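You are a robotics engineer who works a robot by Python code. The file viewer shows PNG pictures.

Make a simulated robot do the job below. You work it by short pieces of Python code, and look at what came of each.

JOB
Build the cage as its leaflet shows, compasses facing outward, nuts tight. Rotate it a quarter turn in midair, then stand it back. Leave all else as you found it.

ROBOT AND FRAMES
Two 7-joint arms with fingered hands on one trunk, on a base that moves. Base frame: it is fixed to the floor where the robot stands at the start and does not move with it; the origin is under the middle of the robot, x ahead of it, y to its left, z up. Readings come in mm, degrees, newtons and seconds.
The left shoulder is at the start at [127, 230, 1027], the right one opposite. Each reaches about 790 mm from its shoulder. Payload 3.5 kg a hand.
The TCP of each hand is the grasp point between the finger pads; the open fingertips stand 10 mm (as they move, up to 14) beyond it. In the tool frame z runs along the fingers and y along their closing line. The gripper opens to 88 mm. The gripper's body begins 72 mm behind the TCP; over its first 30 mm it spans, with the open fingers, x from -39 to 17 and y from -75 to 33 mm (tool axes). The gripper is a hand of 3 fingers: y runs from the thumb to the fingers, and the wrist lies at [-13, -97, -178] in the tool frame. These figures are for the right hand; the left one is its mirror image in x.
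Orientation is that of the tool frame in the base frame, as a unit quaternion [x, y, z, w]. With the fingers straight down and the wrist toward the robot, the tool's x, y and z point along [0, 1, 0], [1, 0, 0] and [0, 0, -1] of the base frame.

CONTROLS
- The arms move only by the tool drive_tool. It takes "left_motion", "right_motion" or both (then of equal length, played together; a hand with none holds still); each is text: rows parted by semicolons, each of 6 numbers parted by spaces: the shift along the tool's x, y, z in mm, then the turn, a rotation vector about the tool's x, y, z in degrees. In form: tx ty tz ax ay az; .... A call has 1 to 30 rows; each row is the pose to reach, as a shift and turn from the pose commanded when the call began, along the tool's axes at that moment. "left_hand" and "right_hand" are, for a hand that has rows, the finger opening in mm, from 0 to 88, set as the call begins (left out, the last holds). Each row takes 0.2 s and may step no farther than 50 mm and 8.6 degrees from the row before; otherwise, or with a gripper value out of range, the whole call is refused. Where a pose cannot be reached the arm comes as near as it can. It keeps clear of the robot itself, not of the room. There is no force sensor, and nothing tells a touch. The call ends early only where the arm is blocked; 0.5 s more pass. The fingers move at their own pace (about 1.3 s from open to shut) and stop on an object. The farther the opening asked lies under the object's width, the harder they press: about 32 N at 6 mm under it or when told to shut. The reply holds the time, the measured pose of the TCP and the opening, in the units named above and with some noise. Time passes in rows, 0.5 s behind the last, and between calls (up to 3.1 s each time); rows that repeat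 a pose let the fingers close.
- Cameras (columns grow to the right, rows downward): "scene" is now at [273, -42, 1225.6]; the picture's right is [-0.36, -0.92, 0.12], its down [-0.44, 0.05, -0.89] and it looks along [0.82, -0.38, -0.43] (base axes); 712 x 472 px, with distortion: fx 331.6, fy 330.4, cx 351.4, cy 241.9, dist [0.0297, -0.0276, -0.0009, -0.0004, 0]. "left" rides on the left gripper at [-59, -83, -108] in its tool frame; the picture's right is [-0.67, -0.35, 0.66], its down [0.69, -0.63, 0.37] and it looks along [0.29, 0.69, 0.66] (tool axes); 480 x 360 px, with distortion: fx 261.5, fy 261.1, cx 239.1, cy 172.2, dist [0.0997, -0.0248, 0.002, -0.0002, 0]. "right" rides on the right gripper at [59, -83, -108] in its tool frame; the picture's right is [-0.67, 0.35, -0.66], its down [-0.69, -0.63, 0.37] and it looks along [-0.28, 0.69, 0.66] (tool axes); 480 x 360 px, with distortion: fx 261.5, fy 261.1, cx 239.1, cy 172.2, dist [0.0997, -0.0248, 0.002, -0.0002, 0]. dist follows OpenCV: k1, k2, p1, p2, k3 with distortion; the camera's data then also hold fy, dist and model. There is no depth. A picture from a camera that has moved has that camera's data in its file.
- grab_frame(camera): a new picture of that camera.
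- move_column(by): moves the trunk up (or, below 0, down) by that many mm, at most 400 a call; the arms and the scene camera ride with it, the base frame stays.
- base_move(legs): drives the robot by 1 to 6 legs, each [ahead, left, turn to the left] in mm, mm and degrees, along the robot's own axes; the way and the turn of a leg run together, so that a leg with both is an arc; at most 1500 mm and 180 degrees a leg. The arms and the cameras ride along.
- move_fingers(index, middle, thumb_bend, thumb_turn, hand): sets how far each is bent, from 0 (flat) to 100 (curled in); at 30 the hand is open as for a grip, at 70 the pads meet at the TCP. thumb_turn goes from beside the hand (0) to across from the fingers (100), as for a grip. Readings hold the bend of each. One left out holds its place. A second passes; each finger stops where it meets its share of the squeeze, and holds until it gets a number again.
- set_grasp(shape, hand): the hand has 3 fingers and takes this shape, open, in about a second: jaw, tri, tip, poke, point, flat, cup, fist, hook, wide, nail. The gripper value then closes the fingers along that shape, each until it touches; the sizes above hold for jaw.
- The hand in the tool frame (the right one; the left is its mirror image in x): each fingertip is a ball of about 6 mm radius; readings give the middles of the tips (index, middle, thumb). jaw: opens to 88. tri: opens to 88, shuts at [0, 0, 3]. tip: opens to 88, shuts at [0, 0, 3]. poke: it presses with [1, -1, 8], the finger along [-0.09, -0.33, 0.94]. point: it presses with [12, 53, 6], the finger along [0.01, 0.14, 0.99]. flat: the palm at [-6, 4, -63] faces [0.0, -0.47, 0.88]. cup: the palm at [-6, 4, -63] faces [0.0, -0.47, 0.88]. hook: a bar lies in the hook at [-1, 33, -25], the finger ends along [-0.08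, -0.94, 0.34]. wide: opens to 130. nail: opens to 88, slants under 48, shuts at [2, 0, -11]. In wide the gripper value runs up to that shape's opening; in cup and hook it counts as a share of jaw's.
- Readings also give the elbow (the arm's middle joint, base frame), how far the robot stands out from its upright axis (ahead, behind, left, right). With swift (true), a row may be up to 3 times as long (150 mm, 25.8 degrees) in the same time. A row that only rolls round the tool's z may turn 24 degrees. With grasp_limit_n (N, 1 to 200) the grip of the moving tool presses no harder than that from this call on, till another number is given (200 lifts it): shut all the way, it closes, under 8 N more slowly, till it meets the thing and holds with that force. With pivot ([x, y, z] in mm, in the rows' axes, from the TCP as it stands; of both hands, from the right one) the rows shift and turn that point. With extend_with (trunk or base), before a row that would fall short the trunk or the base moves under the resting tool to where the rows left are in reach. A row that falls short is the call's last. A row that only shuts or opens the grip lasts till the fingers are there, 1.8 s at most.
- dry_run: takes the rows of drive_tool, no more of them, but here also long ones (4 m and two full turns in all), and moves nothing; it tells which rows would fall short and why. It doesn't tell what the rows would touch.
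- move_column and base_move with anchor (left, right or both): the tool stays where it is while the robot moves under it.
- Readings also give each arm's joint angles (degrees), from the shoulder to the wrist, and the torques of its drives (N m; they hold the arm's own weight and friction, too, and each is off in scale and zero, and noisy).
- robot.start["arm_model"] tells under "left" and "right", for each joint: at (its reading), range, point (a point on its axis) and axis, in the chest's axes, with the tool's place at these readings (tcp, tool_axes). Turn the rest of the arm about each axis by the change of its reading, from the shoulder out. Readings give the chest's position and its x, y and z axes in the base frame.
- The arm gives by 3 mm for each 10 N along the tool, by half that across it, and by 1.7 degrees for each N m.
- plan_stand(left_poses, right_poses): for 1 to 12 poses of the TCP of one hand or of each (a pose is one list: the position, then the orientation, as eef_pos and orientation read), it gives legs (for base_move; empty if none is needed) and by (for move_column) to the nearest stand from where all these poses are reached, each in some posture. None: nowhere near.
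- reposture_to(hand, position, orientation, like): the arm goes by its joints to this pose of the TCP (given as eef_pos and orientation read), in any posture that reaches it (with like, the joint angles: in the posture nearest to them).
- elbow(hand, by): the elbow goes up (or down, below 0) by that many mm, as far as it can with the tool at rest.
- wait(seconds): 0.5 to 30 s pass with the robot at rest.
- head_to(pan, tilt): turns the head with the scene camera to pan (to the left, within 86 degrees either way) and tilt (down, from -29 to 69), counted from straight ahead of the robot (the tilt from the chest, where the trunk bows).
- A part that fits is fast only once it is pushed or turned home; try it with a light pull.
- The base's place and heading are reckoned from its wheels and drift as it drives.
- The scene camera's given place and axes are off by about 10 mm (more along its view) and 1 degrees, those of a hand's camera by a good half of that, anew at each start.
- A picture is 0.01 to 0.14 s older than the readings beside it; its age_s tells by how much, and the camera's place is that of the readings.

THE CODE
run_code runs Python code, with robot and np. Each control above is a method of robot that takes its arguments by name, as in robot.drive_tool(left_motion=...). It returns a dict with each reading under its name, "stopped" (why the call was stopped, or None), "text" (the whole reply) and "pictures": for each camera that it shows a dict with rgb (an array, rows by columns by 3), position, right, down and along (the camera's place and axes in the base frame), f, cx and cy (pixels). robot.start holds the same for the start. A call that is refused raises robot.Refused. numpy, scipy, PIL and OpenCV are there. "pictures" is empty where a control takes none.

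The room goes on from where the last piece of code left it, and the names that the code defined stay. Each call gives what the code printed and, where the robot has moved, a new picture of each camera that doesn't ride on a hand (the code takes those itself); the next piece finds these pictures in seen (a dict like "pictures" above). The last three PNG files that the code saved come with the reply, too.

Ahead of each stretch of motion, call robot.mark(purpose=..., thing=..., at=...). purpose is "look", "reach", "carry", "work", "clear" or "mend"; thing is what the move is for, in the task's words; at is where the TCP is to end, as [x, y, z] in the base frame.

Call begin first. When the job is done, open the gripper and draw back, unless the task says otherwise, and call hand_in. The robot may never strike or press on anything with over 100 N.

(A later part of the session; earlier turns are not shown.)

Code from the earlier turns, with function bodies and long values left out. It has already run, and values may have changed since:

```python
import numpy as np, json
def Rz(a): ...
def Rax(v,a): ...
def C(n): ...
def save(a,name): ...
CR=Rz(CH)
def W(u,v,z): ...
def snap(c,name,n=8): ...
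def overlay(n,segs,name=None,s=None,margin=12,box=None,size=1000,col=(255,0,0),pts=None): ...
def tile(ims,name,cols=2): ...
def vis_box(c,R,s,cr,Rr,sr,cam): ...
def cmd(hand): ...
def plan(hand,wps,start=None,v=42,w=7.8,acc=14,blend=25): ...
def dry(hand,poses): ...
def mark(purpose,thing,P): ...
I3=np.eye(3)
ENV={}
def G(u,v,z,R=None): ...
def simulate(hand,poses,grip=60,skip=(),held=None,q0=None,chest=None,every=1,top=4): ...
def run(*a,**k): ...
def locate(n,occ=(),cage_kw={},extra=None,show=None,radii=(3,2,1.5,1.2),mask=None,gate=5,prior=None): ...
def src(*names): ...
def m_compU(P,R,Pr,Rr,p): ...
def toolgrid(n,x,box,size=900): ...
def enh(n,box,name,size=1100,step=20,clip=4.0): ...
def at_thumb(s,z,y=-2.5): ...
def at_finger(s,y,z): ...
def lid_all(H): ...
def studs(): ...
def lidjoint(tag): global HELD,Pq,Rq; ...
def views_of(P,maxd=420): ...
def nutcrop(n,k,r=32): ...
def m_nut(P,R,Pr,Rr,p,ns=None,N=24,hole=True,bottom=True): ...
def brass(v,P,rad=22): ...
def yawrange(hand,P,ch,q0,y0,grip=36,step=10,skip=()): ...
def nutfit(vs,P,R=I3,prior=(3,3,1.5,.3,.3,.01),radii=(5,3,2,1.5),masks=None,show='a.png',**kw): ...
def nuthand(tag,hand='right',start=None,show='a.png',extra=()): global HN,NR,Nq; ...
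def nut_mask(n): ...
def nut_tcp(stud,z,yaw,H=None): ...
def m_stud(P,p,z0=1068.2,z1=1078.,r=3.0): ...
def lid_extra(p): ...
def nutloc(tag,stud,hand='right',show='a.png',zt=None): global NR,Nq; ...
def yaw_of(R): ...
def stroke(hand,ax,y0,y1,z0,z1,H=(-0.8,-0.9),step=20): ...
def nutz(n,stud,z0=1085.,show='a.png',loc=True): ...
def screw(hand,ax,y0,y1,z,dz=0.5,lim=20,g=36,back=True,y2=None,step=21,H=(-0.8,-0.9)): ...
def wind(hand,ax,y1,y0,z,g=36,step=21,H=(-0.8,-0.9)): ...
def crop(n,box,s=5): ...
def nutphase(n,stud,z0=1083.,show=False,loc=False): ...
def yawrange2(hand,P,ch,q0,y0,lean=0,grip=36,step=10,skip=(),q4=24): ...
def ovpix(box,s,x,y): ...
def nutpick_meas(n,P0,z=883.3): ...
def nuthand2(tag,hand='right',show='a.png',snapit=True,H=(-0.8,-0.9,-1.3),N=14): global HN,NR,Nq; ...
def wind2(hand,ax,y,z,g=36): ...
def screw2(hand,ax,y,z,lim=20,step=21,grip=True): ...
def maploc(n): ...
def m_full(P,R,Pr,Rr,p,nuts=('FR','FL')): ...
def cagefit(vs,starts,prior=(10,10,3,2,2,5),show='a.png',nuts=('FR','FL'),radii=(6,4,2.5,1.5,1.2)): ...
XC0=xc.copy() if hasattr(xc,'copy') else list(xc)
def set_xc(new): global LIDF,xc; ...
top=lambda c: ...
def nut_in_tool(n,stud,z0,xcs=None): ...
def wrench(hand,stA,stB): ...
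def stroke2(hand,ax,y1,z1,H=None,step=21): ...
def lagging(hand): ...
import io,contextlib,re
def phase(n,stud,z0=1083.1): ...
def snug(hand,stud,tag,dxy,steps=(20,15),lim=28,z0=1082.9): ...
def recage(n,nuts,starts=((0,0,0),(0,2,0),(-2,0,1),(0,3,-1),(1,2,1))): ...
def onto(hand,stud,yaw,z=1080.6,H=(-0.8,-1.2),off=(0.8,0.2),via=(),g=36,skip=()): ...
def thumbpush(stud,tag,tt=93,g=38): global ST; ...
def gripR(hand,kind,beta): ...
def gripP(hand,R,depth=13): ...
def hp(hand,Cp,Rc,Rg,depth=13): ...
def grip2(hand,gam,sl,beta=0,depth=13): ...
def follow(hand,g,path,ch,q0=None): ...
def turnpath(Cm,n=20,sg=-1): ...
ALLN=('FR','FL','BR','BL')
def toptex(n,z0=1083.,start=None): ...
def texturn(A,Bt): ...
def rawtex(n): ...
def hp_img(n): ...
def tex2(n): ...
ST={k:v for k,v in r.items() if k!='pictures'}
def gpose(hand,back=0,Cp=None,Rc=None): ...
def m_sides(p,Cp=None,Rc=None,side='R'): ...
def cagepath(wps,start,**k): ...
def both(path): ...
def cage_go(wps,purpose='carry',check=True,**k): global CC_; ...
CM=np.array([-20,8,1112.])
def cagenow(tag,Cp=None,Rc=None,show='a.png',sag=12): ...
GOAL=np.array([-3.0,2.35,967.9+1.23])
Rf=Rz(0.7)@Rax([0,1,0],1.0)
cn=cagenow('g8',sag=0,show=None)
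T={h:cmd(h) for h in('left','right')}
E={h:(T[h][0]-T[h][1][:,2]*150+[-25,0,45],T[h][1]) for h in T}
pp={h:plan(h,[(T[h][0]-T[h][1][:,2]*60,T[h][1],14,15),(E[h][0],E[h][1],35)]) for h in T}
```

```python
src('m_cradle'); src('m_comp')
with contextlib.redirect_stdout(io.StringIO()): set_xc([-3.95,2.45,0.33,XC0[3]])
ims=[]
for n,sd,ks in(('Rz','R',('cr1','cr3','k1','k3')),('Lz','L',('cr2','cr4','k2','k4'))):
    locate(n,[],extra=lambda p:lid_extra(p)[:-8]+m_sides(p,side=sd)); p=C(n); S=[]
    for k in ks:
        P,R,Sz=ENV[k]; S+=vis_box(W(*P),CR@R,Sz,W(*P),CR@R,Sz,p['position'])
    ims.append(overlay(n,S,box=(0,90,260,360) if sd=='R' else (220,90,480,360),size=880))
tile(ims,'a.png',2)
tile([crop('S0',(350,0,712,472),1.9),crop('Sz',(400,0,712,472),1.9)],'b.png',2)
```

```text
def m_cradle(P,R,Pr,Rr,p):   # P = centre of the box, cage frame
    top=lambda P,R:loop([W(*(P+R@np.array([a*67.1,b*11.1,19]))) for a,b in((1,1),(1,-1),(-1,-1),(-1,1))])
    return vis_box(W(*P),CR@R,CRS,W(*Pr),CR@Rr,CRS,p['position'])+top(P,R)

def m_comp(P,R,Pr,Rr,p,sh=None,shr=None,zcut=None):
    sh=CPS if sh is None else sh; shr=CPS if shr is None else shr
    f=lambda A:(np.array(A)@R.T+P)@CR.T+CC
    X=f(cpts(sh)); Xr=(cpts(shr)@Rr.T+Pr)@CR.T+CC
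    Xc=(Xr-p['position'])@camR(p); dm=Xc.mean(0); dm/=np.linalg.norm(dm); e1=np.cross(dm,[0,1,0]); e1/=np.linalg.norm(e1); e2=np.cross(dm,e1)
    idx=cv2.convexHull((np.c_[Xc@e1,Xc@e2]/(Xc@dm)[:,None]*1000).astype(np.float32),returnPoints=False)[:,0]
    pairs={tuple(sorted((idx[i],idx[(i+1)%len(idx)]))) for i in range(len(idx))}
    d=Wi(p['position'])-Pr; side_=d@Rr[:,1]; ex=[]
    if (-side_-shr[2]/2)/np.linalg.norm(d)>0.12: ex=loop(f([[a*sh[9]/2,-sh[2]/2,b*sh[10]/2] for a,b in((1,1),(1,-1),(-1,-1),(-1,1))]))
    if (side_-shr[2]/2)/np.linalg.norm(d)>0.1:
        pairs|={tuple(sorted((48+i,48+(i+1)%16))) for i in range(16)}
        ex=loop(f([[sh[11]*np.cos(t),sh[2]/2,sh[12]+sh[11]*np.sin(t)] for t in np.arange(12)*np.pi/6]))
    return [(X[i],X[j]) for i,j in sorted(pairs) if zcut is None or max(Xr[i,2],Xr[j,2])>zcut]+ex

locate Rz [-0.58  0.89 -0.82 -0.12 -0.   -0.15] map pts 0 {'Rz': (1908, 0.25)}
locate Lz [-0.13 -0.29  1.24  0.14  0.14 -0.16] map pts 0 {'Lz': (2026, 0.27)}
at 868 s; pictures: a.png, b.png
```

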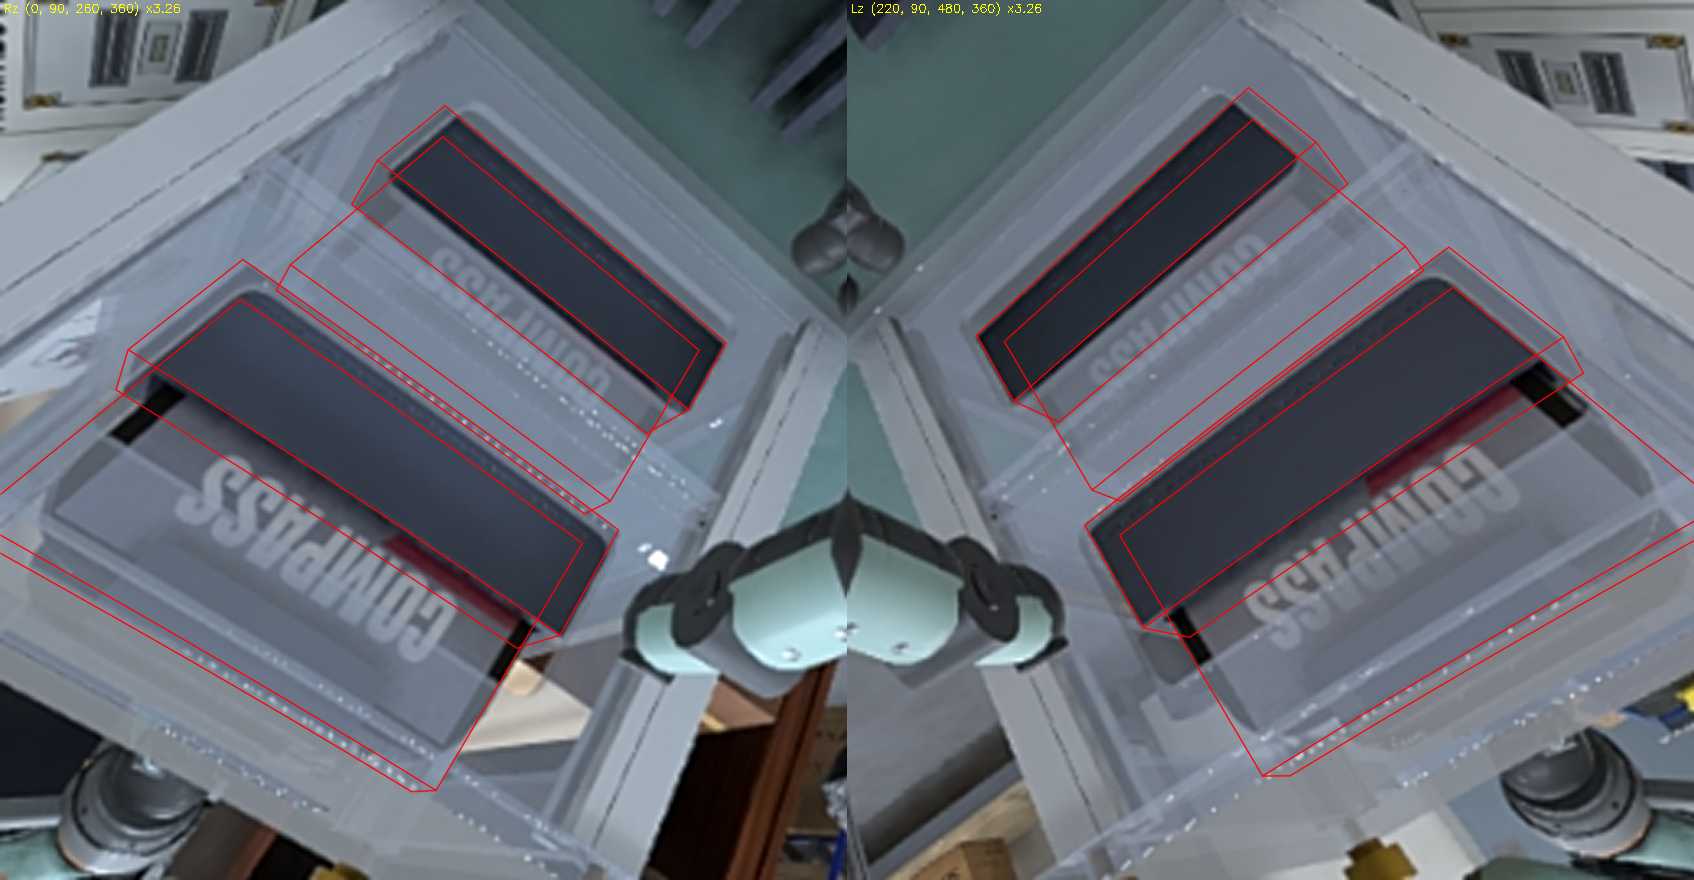

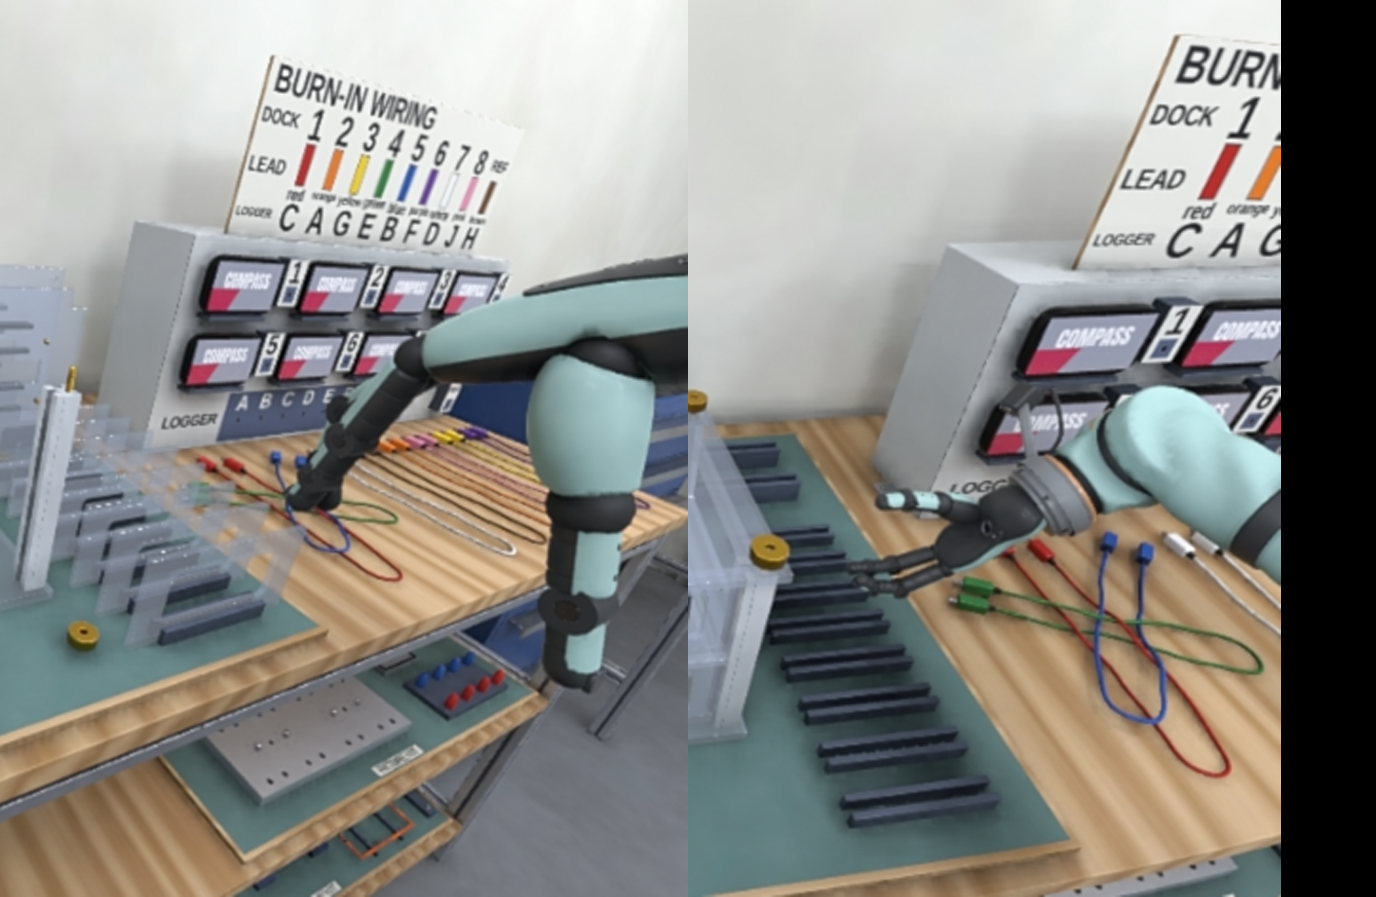

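Request:
hand_in()

```text
Handed in.
```

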